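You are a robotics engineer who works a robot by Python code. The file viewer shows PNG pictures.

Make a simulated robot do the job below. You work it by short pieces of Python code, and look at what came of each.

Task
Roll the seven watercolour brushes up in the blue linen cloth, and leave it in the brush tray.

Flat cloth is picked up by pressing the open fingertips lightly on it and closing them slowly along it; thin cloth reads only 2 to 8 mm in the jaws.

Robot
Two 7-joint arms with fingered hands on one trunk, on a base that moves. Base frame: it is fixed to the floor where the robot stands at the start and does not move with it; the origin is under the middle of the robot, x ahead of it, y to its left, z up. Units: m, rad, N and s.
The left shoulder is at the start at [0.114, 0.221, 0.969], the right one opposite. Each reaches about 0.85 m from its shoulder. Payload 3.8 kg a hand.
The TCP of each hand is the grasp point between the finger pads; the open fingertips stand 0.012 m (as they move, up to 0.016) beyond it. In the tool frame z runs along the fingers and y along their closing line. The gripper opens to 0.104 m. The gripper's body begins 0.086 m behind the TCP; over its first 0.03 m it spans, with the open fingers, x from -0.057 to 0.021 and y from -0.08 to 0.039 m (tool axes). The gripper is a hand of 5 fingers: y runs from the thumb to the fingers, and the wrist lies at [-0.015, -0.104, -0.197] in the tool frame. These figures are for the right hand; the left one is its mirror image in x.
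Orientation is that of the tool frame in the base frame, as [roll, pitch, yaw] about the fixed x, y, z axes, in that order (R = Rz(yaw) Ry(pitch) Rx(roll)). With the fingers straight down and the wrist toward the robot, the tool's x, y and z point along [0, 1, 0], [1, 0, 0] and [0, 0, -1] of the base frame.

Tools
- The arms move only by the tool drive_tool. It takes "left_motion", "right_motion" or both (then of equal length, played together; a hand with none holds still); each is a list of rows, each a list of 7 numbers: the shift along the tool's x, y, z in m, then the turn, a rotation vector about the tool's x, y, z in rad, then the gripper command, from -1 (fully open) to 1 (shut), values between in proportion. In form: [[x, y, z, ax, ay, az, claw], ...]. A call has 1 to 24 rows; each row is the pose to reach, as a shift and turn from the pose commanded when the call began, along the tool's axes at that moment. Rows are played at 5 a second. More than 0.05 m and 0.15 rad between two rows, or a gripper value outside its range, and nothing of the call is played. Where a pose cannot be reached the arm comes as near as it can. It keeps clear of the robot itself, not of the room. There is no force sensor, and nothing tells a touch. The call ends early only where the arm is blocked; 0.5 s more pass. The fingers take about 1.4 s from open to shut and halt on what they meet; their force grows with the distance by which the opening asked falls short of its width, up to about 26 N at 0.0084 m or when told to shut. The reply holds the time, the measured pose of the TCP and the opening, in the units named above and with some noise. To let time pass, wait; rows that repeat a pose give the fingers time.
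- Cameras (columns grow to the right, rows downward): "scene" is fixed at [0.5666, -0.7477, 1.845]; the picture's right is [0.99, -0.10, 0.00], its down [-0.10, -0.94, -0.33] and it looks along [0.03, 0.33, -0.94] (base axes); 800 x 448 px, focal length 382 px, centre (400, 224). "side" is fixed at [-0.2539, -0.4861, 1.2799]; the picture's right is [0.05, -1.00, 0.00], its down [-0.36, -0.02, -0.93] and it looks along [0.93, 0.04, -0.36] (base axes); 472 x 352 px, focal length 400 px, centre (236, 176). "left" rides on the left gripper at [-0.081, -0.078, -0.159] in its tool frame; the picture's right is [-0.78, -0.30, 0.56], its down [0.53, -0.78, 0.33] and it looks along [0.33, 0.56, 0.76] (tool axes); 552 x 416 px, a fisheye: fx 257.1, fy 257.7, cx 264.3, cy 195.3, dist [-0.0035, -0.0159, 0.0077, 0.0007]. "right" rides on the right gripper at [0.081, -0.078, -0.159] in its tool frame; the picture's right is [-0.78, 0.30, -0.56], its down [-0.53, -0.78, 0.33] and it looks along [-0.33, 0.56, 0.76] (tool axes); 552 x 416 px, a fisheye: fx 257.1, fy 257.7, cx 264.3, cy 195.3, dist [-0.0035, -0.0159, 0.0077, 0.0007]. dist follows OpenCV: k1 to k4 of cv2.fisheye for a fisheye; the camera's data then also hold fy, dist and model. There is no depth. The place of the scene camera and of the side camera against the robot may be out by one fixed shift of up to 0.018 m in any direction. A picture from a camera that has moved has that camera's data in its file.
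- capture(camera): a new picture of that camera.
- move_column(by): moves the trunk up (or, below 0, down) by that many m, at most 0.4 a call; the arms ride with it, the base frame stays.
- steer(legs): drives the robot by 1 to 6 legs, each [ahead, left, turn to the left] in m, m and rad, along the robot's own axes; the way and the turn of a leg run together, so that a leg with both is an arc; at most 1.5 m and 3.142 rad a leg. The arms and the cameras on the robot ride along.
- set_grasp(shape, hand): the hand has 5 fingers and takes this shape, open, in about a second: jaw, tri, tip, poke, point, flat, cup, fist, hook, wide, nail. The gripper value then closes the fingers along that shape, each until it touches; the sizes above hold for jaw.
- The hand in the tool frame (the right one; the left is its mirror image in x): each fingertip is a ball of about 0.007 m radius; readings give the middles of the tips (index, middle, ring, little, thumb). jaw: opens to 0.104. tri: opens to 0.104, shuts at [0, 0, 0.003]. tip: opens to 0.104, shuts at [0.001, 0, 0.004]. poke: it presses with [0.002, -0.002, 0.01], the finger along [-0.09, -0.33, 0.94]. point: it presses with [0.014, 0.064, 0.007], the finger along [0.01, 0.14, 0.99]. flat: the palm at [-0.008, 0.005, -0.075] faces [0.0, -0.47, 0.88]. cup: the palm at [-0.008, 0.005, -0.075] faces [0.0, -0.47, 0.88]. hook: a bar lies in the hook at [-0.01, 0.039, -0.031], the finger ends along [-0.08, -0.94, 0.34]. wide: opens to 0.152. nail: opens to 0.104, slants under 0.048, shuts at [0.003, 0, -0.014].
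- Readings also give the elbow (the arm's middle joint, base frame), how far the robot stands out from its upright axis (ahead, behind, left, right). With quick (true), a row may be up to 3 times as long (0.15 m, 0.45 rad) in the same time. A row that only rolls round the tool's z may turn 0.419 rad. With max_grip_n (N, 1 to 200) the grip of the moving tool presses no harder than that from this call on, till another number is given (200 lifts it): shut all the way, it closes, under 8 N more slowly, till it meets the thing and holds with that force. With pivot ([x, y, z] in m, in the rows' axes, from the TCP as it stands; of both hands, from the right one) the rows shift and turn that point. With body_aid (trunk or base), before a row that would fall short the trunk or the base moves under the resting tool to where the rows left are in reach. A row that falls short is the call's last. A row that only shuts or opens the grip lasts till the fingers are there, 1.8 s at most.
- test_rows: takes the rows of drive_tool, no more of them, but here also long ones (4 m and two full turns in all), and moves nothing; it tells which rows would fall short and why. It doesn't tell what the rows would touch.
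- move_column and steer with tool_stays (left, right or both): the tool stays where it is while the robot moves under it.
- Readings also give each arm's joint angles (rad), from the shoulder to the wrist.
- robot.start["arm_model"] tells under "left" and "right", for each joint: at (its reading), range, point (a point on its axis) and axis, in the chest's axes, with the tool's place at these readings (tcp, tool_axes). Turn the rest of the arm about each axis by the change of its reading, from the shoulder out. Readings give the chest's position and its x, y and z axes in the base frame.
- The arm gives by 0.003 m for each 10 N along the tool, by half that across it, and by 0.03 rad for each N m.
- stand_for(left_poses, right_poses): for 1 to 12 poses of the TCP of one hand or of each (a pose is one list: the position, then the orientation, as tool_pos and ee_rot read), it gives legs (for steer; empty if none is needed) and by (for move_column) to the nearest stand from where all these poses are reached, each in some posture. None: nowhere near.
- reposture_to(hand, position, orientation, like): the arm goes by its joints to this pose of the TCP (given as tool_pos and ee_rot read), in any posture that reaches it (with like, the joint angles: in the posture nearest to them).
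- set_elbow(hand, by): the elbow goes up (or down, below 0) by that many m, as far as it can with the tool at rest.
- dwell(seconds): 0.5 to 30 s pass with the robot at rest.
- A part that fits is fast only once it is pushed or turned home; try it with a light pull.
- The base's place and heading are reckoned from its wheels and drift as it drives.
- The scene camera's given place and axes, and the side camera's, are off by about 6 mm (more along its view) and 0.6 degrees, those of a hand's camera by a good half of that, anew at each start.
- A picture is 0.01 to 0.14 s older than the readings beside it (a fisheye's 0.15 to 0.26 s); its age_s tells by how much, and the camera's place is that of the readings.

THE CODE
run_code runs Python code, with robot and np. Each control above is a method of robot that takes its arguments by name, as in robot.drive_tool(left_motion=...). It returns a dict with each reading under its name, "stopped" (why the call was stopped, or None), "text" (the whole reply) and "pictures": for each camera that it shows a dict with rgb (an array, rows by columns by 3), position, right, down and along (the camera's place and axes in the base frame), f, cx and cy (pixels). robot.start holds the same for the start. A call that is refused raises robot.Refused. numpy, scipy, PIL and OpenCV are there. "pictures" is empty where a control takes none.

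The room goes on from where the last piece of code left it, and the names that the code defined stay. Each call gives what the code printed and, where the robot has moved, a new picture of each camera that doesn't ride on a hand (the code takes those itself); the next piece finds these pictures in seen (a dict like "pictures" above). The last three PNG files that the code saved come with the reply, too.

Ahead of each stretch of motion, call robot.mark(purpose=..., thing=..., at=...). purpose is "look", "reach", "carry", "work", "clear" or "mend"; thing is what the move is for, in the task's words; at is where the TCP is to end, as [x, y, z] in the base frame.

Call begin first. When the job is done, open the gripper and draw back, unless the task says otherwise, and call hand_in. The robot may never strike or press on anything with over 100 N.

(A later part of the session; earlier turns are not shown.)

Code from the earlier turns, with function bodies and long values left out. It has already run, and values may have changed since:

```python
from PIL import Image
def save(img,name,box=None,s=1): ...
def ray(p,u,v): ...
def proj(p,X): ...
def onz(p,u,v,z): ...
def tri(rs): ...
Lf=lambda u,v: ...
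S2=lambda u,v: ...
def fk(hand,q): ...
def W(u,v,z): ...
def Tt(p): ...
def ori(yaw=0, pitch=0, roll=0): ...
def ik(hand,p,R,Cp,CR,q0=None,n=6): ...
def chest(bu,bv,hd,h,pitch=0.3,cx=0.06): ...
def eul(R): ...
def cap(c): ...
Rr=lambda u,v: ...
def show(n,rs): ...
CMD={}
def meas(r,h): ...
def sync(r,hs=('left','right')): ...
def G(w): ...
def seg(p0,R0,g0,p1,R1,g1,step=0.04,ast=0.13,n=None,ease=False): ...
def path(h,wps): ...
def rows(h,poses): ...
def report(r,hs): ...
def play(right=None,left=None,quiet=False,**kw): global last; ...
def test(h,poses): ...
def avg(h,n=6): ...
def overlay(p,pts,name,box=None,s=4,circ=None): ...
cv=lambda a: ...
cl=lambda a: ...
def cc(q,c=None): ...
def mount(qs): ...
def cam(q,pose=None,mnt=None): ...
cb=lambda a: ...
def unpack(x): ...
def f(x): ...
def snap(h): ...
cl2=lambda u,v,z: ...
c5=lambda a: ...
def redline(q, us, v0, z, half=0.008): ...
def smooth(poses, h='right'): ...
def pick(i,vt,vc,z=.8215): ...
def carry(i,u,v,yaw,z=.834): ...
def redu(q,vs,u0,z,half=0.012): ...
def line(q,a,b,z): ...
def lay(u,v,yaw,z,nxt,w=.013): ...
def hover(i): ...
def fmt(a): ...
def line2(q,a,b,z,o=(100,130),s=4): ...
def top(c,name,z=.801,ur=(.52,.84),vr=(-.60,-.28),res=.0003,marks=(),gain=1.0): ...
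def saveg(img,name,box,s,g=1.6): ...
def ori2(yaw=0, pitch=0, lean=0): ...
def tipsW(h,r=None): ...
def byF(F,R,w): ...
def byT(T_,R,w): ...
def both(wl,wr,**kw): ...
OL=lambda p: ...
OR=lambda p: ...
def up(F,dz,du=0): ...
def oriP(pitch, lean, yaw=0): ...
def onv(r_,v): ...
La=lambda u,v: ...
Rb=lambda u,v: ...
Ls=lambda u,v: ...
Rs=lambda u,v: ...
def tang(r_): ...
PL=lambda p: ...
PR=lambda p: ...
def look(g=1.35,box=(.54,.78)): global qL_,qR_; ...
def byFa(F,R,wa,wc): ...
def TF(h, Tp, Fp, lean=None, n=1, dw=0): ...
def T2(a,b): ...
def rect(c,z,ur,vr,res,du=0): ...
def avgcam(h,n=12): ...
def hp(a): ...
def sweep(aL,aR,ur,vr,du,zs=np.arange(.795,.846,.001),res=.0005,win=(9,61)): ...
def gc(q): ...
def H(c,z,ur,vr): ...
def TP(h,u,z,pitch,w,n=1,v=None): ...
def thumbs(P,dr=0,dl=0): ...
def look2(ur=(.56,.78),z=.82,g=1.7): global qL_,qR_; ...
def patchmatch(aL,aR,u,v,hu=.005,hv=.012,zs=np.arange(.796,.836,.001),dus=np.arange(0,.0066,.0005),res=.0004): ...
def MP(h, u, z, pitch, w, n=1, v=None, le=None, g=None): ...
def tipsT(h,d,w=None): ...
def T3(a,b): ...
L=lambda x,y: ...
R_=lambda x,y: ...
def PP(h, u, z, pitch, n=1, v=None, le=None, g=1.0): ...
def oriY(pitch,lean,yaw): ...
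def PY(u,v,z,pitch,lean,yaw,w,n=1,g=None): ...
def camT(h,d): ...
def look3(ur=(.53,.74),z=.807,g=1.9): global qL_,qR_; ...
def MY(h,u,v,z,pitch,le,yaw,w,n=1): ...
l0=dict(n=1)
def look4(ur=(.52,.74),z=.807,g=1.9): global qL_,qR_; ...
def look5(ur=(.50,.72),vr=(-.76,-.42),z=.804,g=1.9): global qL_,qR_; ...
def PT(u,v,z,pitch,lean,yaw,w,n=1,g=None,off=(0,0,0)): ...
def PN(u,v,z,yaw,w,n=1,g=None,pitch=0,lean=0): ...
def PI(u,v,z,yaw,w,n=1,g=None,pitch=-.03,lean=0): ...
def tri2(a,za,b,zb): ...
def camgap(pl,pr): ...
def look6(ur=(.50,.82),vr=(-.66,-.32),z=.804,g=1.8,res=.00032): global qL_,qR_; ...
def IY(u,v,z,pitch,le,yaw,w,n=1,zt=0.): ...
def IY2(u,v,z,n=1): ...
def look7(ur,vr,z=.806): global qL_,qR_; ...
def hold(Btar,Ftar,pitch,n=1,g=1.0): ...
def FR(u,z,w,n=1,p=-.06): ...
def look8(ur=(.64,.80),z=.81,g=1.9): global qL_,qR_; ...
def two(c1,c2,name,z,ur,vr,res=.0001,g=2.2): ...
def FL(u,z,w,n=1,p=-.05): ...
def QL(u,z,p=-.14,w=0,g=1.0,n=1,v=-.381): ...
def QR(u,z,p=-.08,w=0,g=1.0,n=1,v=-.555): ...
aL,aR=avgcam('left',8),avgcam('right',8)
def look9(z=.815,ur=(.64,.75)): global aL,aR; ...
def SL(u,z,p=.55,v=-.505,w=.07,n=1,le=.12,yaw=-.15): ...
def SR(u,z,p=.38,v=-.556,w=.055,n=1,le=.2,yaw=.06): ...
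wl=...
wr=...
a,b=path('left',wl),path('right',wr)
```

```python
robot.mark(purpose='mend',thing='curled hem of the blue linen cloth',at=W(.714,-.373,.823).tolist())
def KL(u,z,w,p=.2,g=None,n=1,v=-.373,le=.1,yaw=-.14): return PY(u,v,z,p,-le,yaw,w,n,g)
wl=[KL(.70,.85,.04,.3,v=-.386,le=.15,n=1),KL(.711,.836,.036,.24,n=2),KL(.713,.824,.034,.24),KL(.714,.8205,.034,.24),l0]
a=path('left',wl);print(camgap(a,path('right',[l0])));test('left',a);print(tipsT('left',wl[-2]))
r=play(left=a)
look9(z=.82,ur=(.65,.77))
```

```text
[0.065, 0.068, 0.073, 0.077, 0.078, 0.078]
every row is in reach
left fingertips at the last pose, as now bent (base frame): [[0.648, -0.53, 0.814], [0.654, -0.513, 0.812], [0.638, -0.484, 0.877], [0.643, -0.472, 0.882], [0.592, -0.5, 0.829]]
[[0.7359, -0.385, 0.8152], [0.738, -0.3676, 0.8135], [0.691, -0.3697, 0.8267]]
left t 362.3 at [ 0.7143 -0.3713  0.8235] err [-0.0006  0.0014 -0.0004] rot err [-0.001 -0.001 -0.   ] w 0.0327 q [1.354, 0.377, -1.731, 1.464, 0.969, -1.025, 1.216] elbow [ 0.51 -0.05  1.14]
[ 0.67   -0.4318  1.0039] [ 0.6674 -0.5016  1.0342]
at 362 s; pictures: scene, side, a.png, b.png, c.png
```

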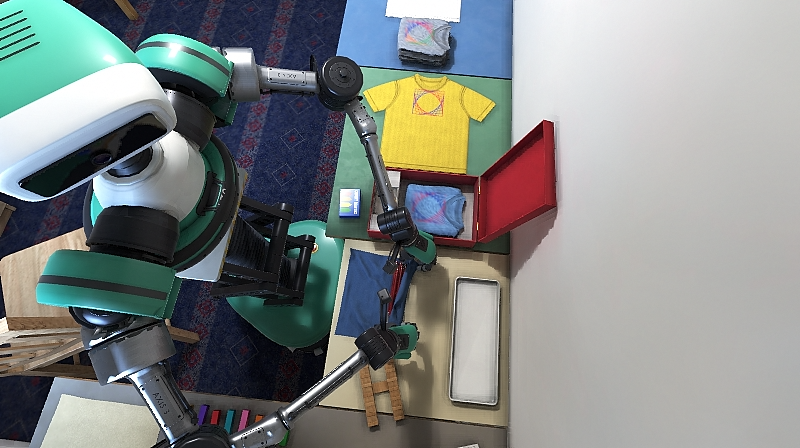

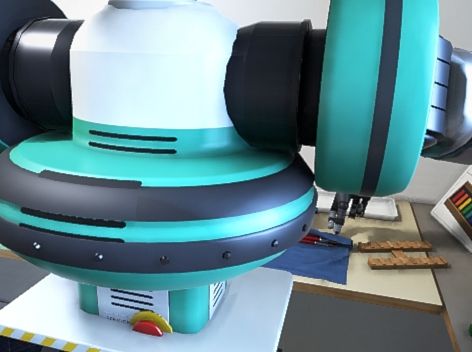

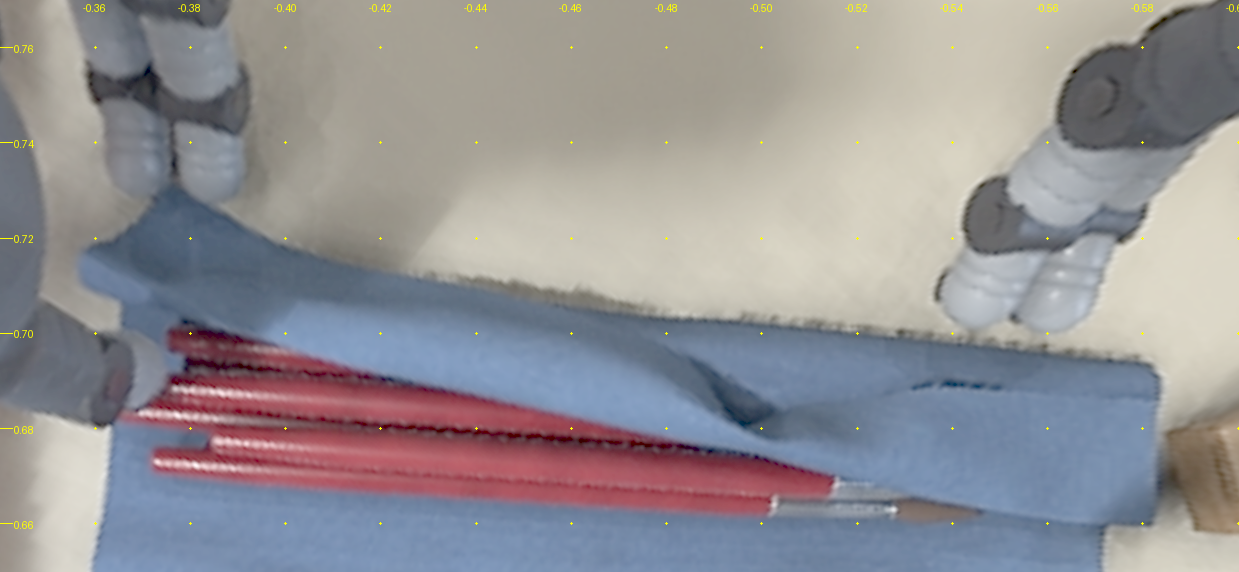

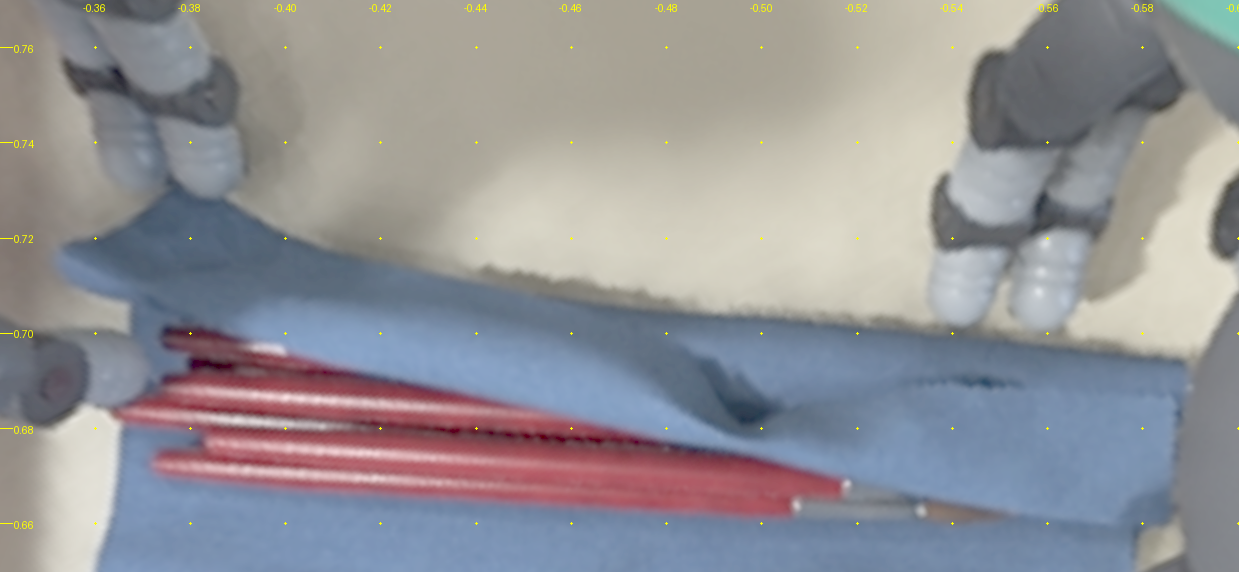

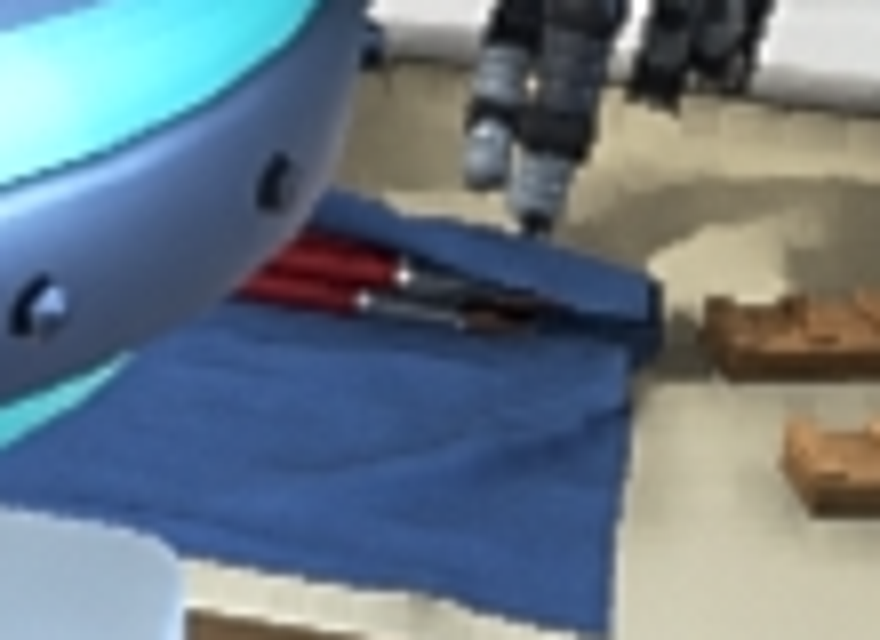

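```python
import linecache
look9(z=.815,ur=(.62,.78))
print(tipsT('left',dict(p=CMD['left'][0],R=CMD['left'][1],g=CMD['left'][2])))
print(tipsT('right',dict(p=CMD['right'][0],R=CMD['right'][1],g=CMD['right'][2])))
```

```text
[ 0.67   -0.4318  1.0039] [ 0.6674 -0.5016  1.0342]
[[0.7359, -0.385, 0.8152], [0.738, -0.3676, 0.8135], [0.691, -0.3697, 0.8267]]
[[0.7063, -0.5387, 0.8332], [0.706, -0.556, 0.83], [0.6425, -0.5514, 0.8581]]
at 362 s; pictures: a.png, b.png, c.png
```

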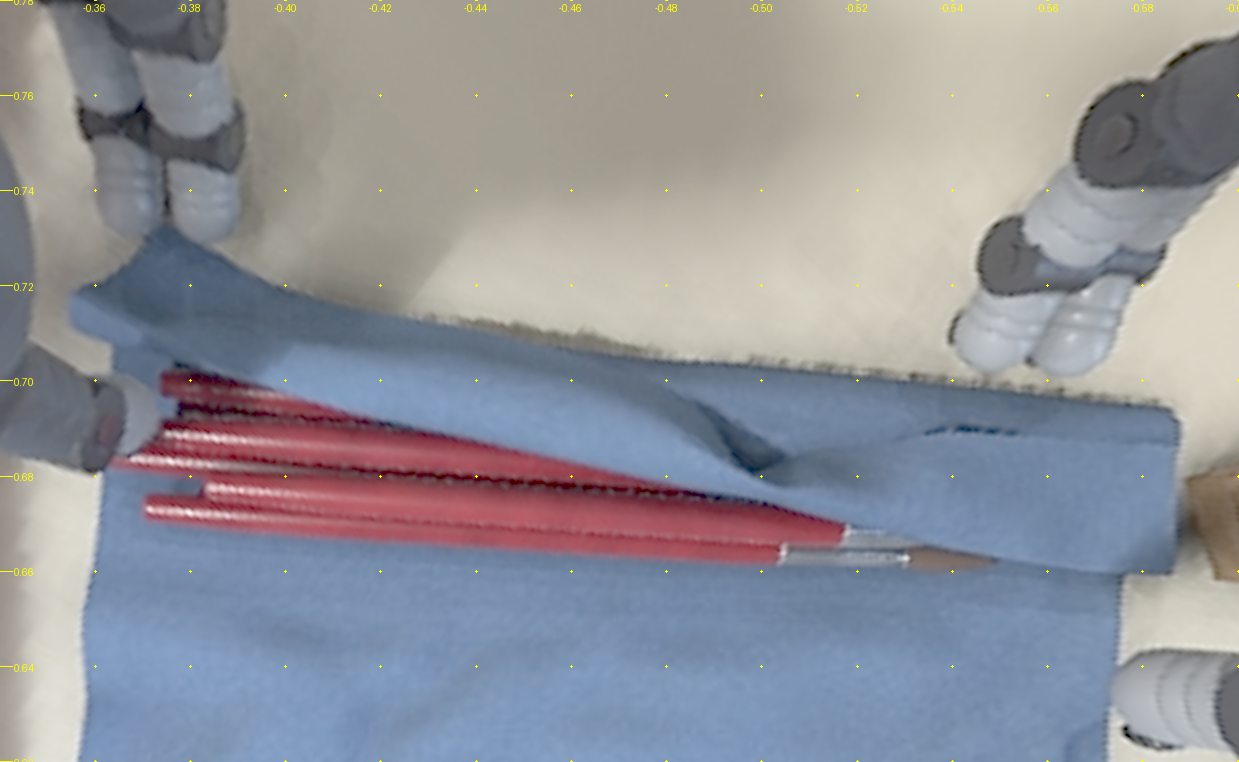

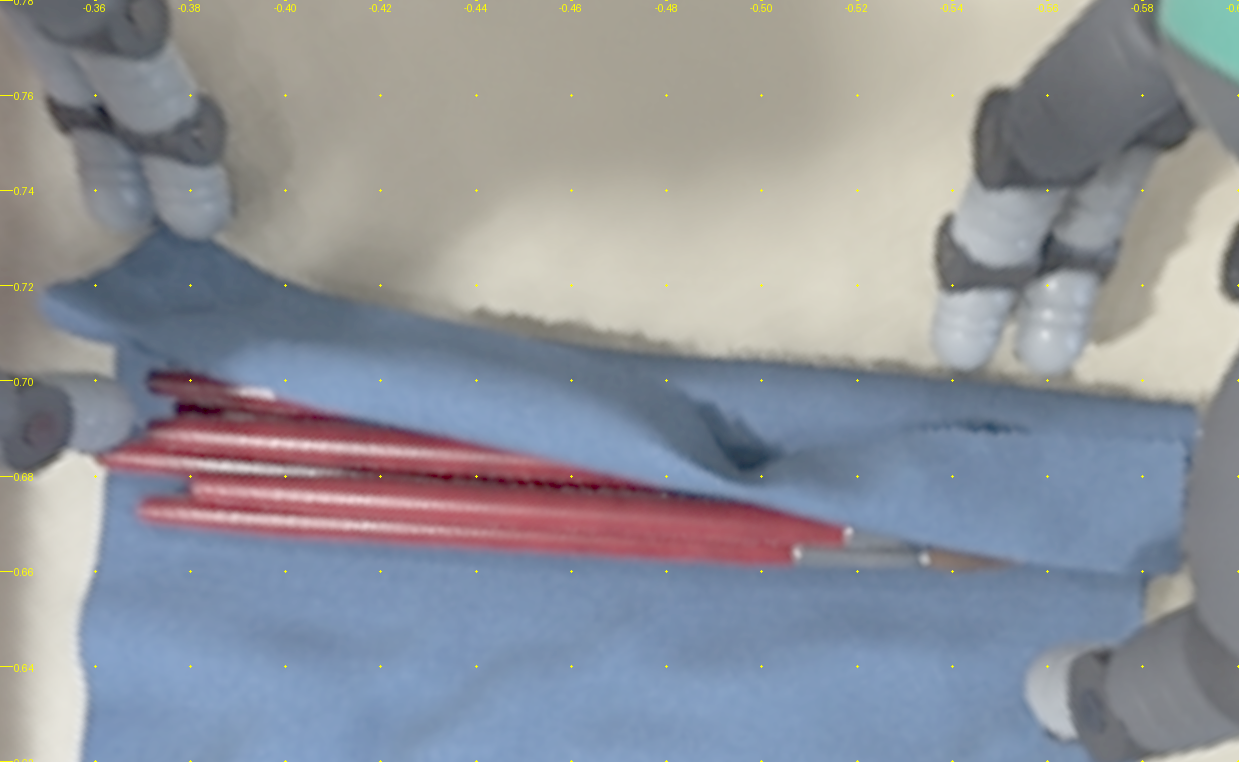

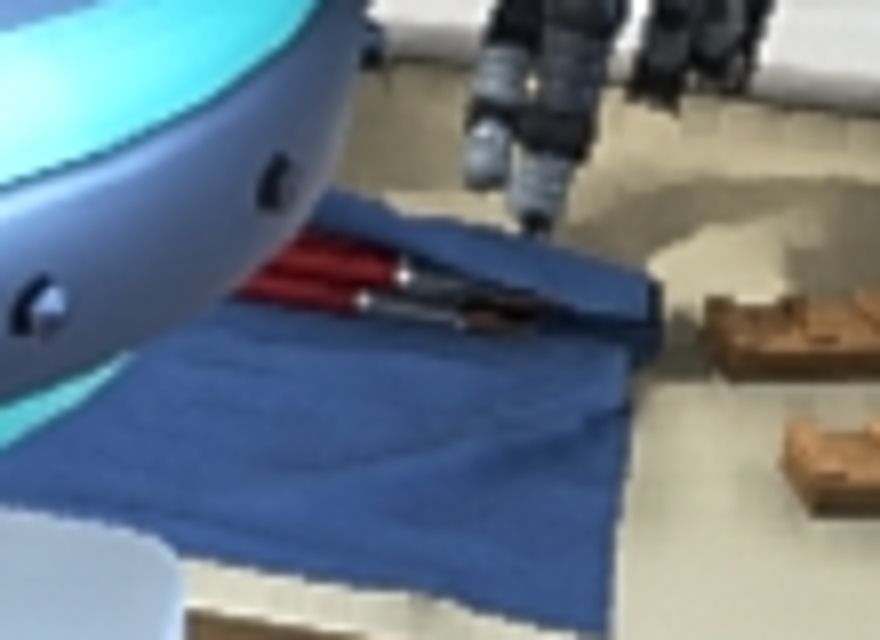

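```python
def gam(a,g=1.8): return np.clip(255*(a/255.)**(1/g),0,255).astype(np.uint8)
Image.fromarray(gam(aL['rgb'])).resize((1104,832),Image.BICUBIC).save('a.png')
Image.fromarray(gam(aR['rgb'])).resize((1104,832),Image.BICUBIC).save('b.png')
Image.fromarray(cap('scene')['rgb']).resize((1600,896),Image.BICUBIC).save('c.png')
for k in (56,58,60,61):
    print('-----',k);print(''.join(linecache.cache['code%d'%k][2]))
```

```text
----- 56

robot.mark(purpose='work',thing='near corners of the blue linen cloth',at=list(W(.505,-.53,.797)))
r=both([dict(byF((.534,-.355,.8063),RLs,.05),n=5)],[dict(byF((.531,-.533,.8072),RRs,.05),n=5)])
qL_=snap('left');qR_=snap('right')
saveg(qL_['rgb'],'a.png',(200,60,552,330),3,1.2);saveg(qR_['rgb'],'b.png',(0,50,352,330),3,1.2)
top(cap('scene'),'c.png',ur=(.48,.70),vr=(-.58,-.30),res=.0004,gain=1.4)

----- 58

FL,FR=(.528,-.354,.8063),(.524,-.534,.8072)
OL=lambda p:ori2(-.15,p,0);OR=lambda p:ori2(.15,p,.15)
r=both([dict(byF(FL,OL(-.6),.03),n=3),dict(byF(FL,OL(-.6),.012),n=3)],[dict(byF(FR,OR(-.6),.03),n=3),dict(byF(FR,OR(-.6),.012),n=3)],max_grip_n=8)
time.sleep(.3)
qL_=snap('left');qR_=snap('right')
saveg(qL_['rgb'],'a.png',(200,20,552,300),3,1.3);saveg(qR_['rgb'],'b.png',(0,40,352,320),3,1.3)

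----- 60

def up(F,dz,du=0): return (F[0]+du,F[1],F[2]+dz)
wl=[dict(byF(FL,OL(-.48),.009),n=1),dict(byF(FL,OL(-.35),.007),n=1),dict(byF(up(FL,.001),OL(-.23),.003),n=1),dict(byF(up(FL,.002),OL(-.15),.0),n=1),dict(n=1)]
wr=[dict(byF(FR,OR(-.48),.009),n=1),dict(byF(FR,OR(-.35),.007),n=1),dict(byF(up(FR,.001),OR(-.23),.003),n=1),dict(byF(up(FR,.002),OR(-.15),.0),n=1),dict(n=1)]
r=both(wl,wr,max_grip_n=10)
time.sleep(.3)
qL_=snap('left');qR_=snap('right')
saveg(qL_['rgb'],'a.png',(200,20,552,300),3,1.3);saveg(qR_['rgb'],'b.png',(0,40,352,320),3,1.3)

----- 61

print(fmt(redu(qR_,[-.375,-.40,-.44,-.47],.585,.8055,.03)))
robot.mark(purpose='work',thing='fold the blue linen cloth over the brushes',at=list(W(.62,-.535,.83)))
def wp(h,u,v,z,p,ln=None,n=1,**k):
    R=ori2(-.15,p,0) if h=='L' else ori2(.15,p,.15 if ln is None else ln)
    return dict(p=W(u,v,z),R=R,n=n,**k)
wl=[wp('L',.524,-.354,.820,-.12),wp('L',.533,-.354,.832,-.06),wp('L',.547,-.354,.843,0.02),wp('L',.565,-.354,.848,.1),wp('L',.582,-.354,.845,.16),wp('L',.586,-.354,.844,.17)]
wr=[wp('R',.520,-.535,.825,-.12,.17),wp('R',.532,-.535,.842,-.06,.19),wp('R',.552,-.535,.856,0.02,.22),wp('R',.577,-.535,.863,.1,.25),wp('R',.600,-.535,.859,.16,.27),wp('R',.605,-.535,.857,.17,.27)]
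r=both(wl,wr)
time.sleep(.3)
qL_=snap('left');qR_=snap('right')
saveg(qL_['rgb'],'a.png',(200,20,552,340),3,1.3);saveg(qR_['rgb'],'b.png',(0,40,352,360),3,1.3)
at 362 s; pictures: a.png, b.png, c.png
```

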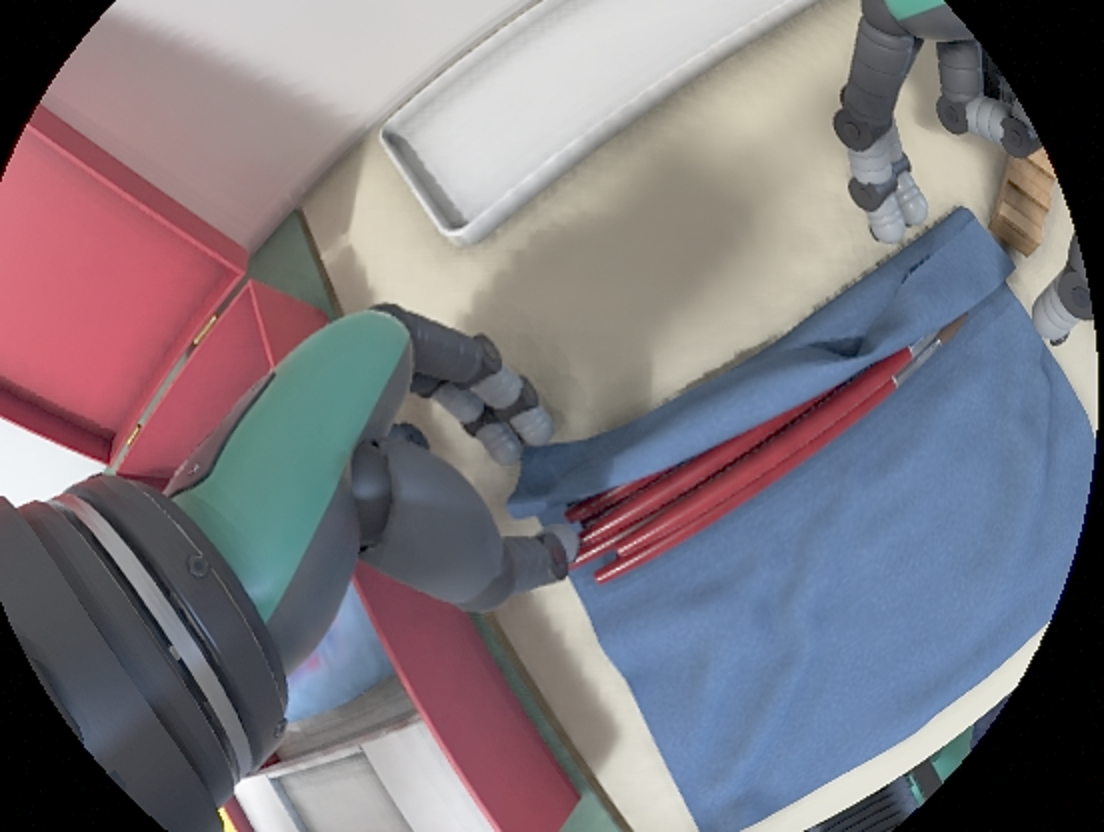

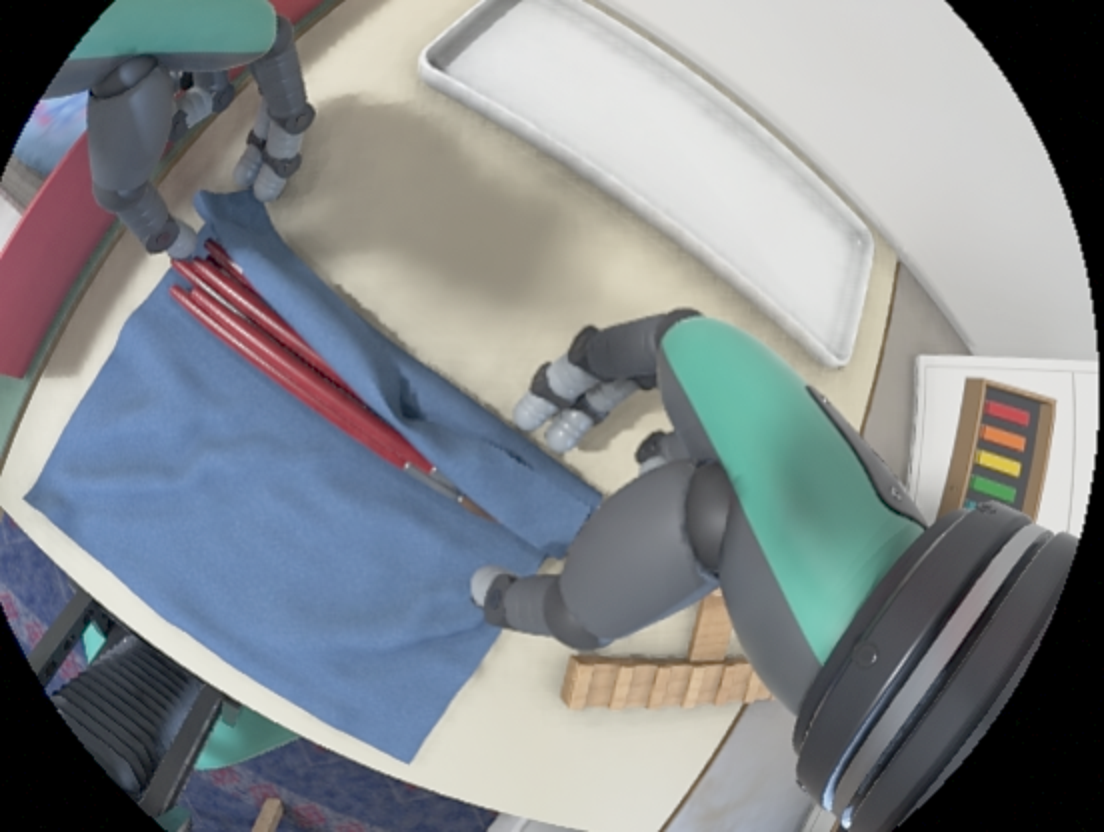

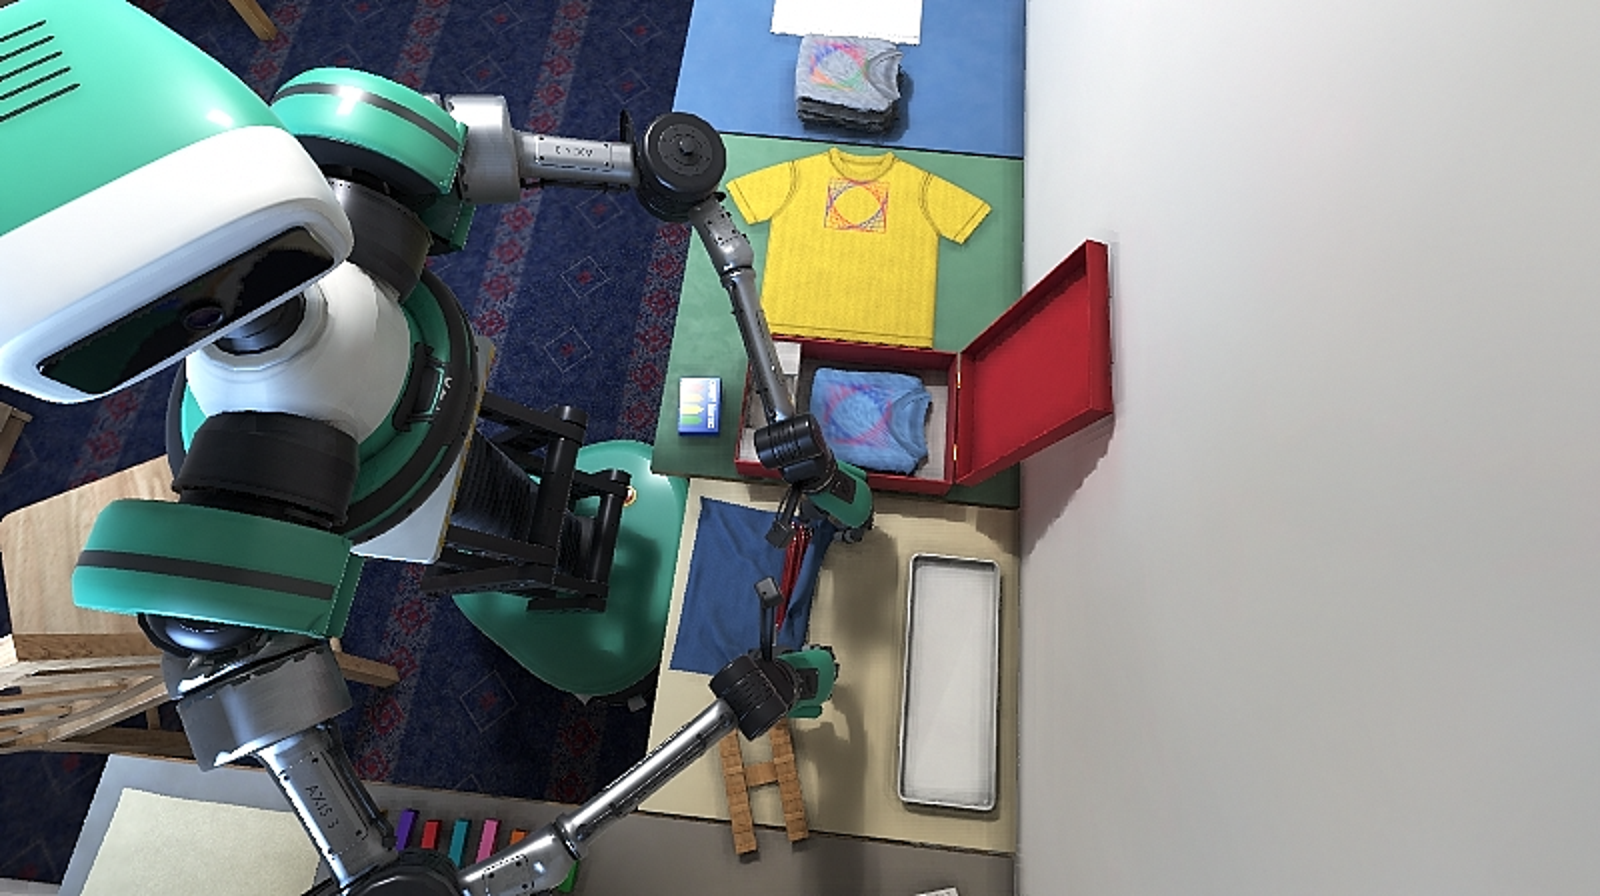

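```python
robot.mark(purpose='mend',thing='curled hem of the blue linen cloth',at=W(.712,-.373,.848).tolist())
def SR(u,z,p=.55,v=-.431,w=.07,n=1,le=.12,yaw=.10): return MY('right',u,v,z,p,le,yaw,w,n)
wl=[KL(.714,.820,.024,.2),KL(.714,.8195,.014,.14),KL(.714,.819,.006,.08),KL(.714,.819,0,.05,g=1.0),l0]
r=play(left=path('left',wl),max_grip_n=12);print(r['left_width'],r['left_fingertips'])
wl=[KL(.714,.826,0,0,g=1.0,le=.13),KL(.7135,.834,0,-.08,g=1.0,le=.18),KL(.713,.841,0,-.16,g=1.0,le=.23),KL(.712,.846,0,-.24,g=1.0,le=.27),KL(.712,.848,0,-.28,g=1.0,le=.28),l0]
wr=[SR(.718,.836,.40,-.553,.055,le=.2,yaw=.06),SR(.738,.836,.44,-.543,.058,le=.2,yaw=.07),SR(.754,.830,.48,-.526,.062,le=.19,yaw=.08),SR(.762,.822,.52,-.505,.066,le=.17,yaw=.09),SR(.764,.817,.55,-.485,le=.15),SR(.764,.815,.55,-.478,le=.15)]
a,b=path('left',wl),path('right',wr);print(camgap(a,b))
b2=b+path('right',[SR(.764,.812)]);print(camT('left',wl[-2]),camT('right',SR(.764,.812)),camT('right',SR(.715,.812)))
print(robot.test_rows(left_motion=rows('left',a),right_motion=rows('right',b))['text'][:200])
look9(z=.82,ur=(.65,.77))
```

```text
left t 363.8 at [ 0.714  -0.3716  0.8236] err [-0.0002  0.0011  0.0011] rot err [-0.004 -0.002 -0.   ] w 0.0002 q [1.325, 0.442, -1.763, 1.616, 0.651, -0.995, 1.436] elbow [ 0.51 -0.03  1.13]
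0.0002 [[-0.0096, 0.0052, 0.0046], [0.0079, 0.0041, 0.0052], [0.0248, -0.0075, -0.0552], [0.0369, -0.0081, -0.0619], [0.0004, -0.009, 0.0035]]
[0.105, 0.128, 0.149, 0.164, 0.169, 0.167]
[ 0.5843 -0.3883  0.998 ] [ 0.745  -0.3629  1.0218] [ 0.696  -0.3629  1.0218]
every row is in reach
left fingertips at the last pose, as now bent (base frame): [[0.62, -0.52, 0.85], [0.627, -0.505, 0.846], [0.614, -0.466, 0.894], [0.617, -0.453, 0.897], [0.611, -0.507, 0.845]]

[ 0.6363 -0.4271  0.9925] [ 0.6674 -0.5016  1.0342]
at 364 s; pictures: scene, side, a.png, b.png, c.png
```

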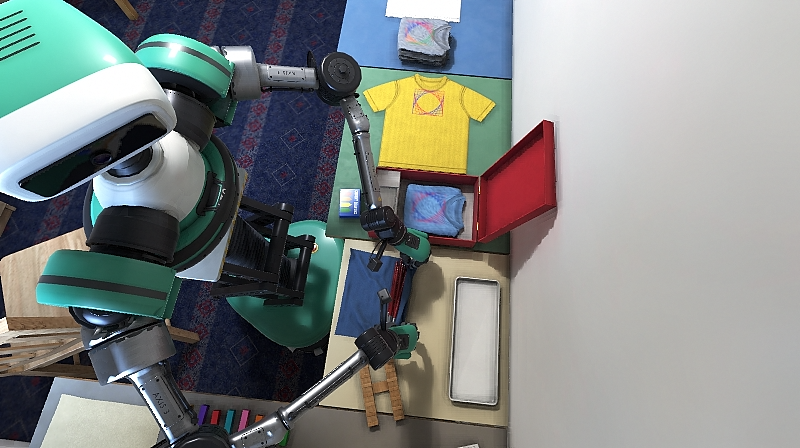

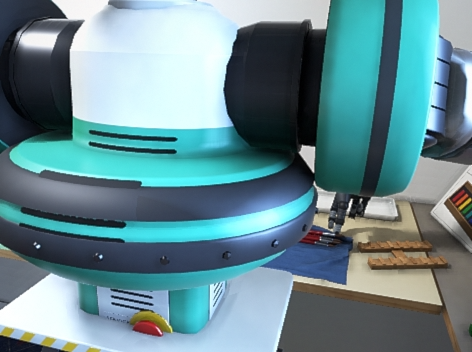

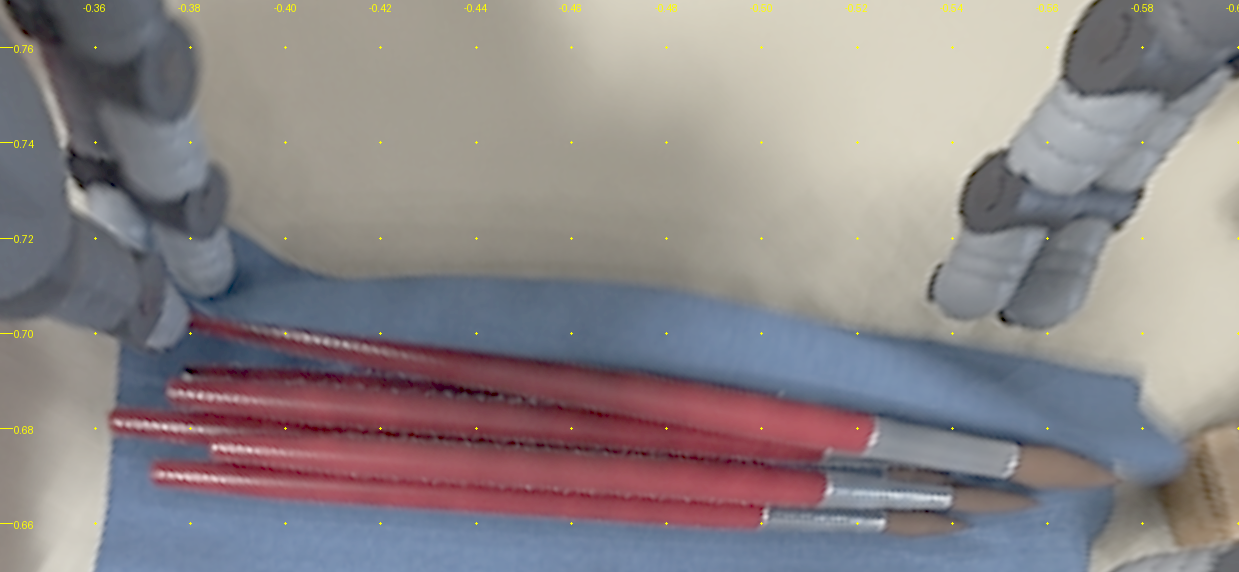

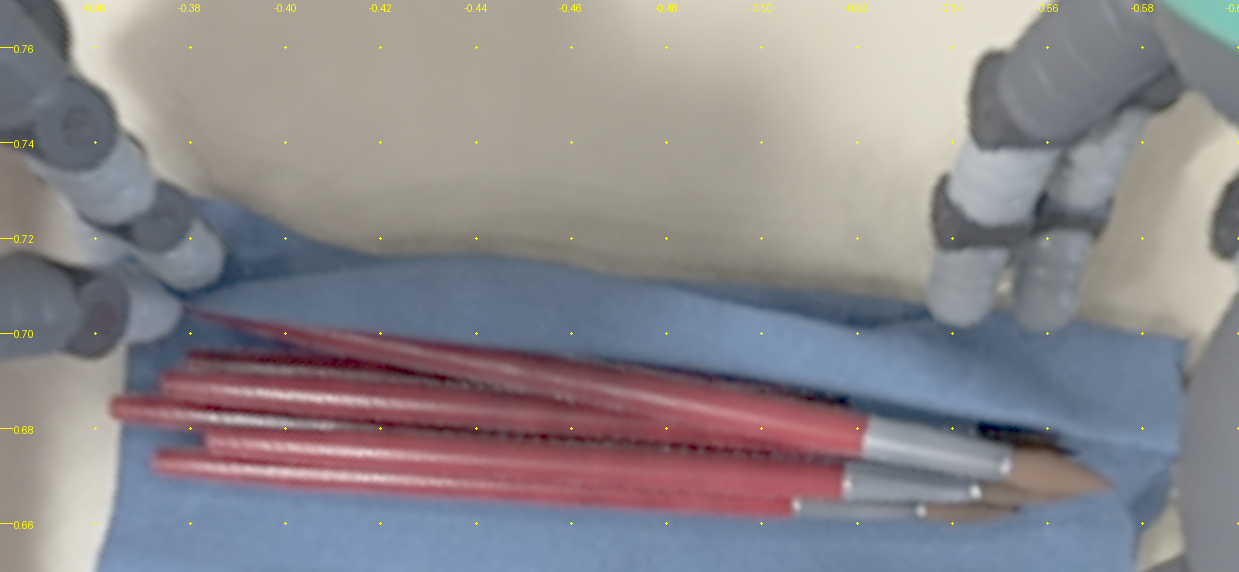

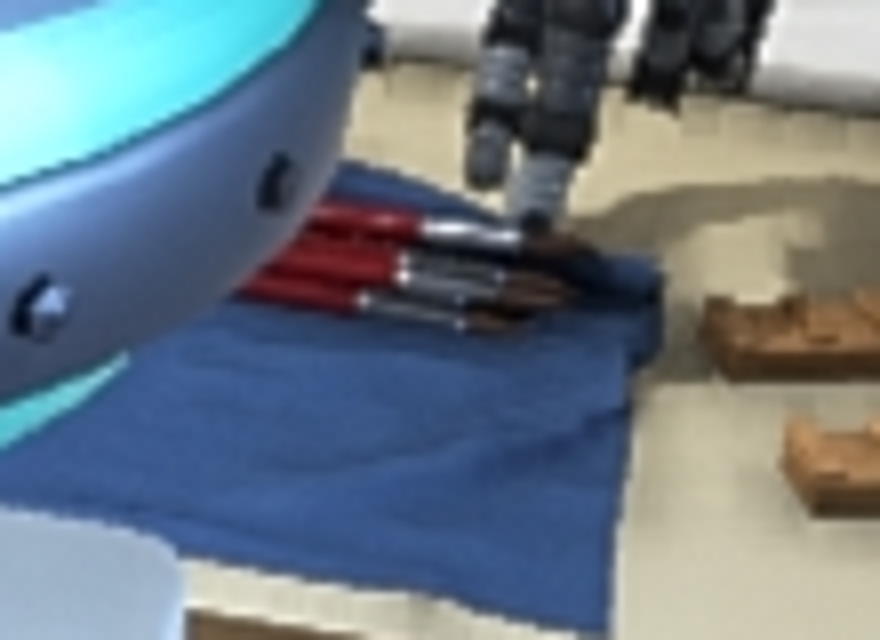

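```python
aL,aR=avgcam('left',8),avgcam('right',8)
top(aL,'a.png',z=.815,ur=(.67,.75),vr=(-.45,-.34),res=.0001,gain=2.6)
top(aR,'b.png',z=.815,ur=(.67,.75),vr=(-.45,-.34),res=.0001,gain=2.6)
qL_=snap('left');qR_=snap('right')
print('butt',tri2((.7025,-.381),.82,(.7055,-.379),.82))
print('ferrule end',tri2((.6735,-.554),.82,(.673,-.552),.82))
print('ferrule start',tri2((.679,-.5235),.82,(.679,-.5215),.82))
print('tip',tri2((.669,-.574),.82,(.668,-.574),.82))
print(np.array([Tt(t) for t in tipsW('left')]).round(4))
```

```text
butt (array([ 0.7031, -0.3806,  0.8185]), array([ 0.7055, -0.379 ,  0.8199]))
ferrule end (array([ 0.6727, -0.5512,  0.8238]), array([ 0.6729, -0.5511,  0.8238]))
ferrule start (array([ 0.6781, -0.5215,  0.8237]), array([ 0.6788, -0.5212,  0.8237]))
tip (array([ 0.6689, -0.5734,  0.8207]), array([ 0.668 , -0.5737,  0.8208]))
[[ 0.7178 -0.3833  0.8186]
 [ 0.719  -0.3659  0.8163]
 [ 0.7136 -0.3421  0.8752]
 [ 0.7151 -0.3295  0.8807]
 [ 0.7052 -0.3714  0.8194]]
at 364 s; pictures: a.png, b.png
```

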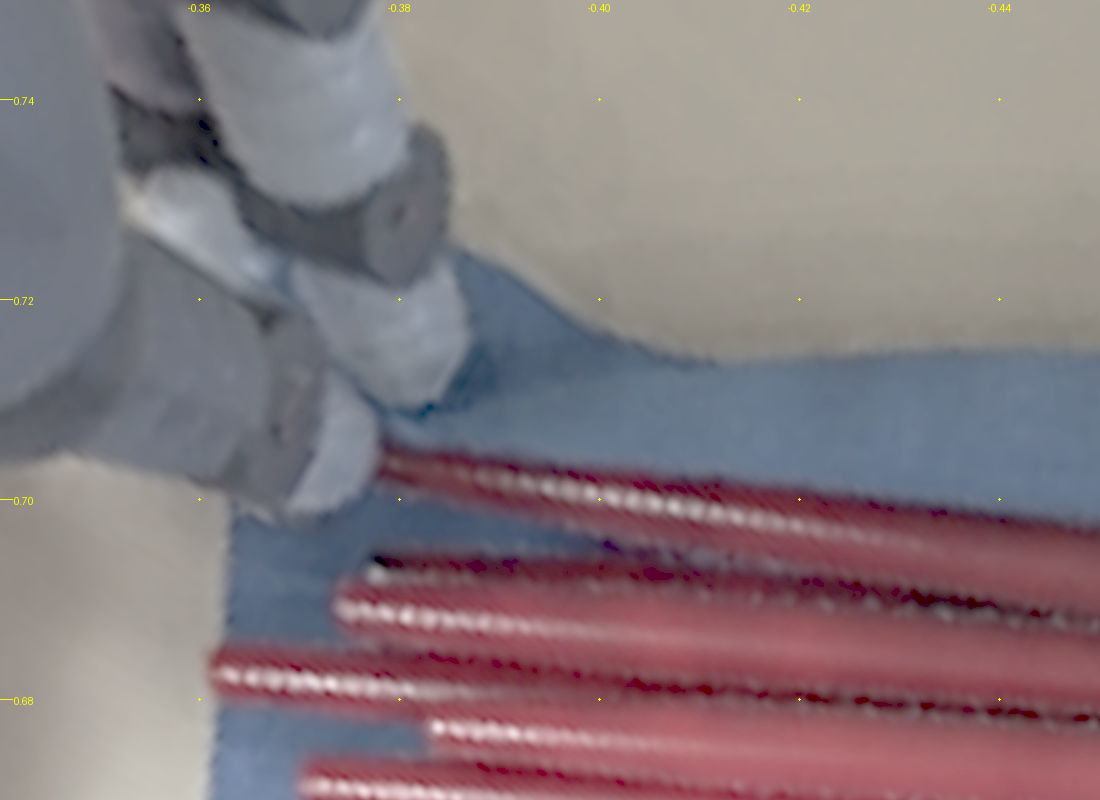

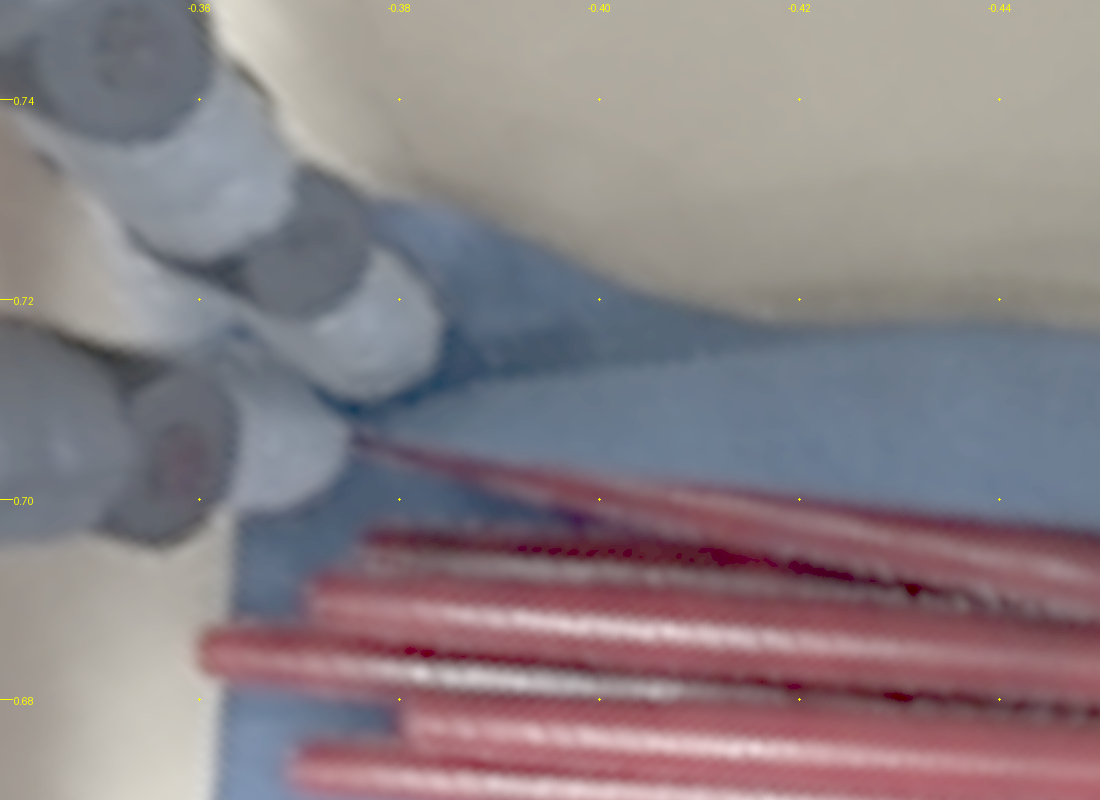

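```python
robot.mark(purpose='mend',thing='free the watercolour brush caught in the pinch',at=W(.716,-.365,.826).tolist())
wl=[KL(.715,.819,.008,.05),KL(.716,.8195,.014,.05),KL(.716,.821,.014,.05,v=-.368),KL(.716,.8225,.014,.05,v=-.365),l0]
r=play(left=path('left',wl),max_grip_n=12);print(r['left_width'],r['left_fingertips'])
look9(z=.815,ur=(.65,.77))
```

```text
left t 365.8 at [ 0.7162 -0.3639  0.8266] err [-0.      0.0008  0.0006] rot err [-0.004 -0.002 -0.   ] w 0.0158 q [1.328, 0.468, -1.758, 1.634, 0.66, -0.991, 1.422] elbow [ 0.51 -0.03  1.13]
0.0158 [[-0.0088, 0.0144, 0.0035], [0.0088, 0.0151, 0.0042], [0.0248, -0.0075, -0.0552], [0.0369, -0.0081, -0.0619], [-0.0002, -0.0149, 0.0024]]
[ 0.6383 -0.4191  0.996 ] [ 0.6674 -0.5016  1.0342]
at 366 s; pictures: scene, side, a.png, b.png, c.png
```

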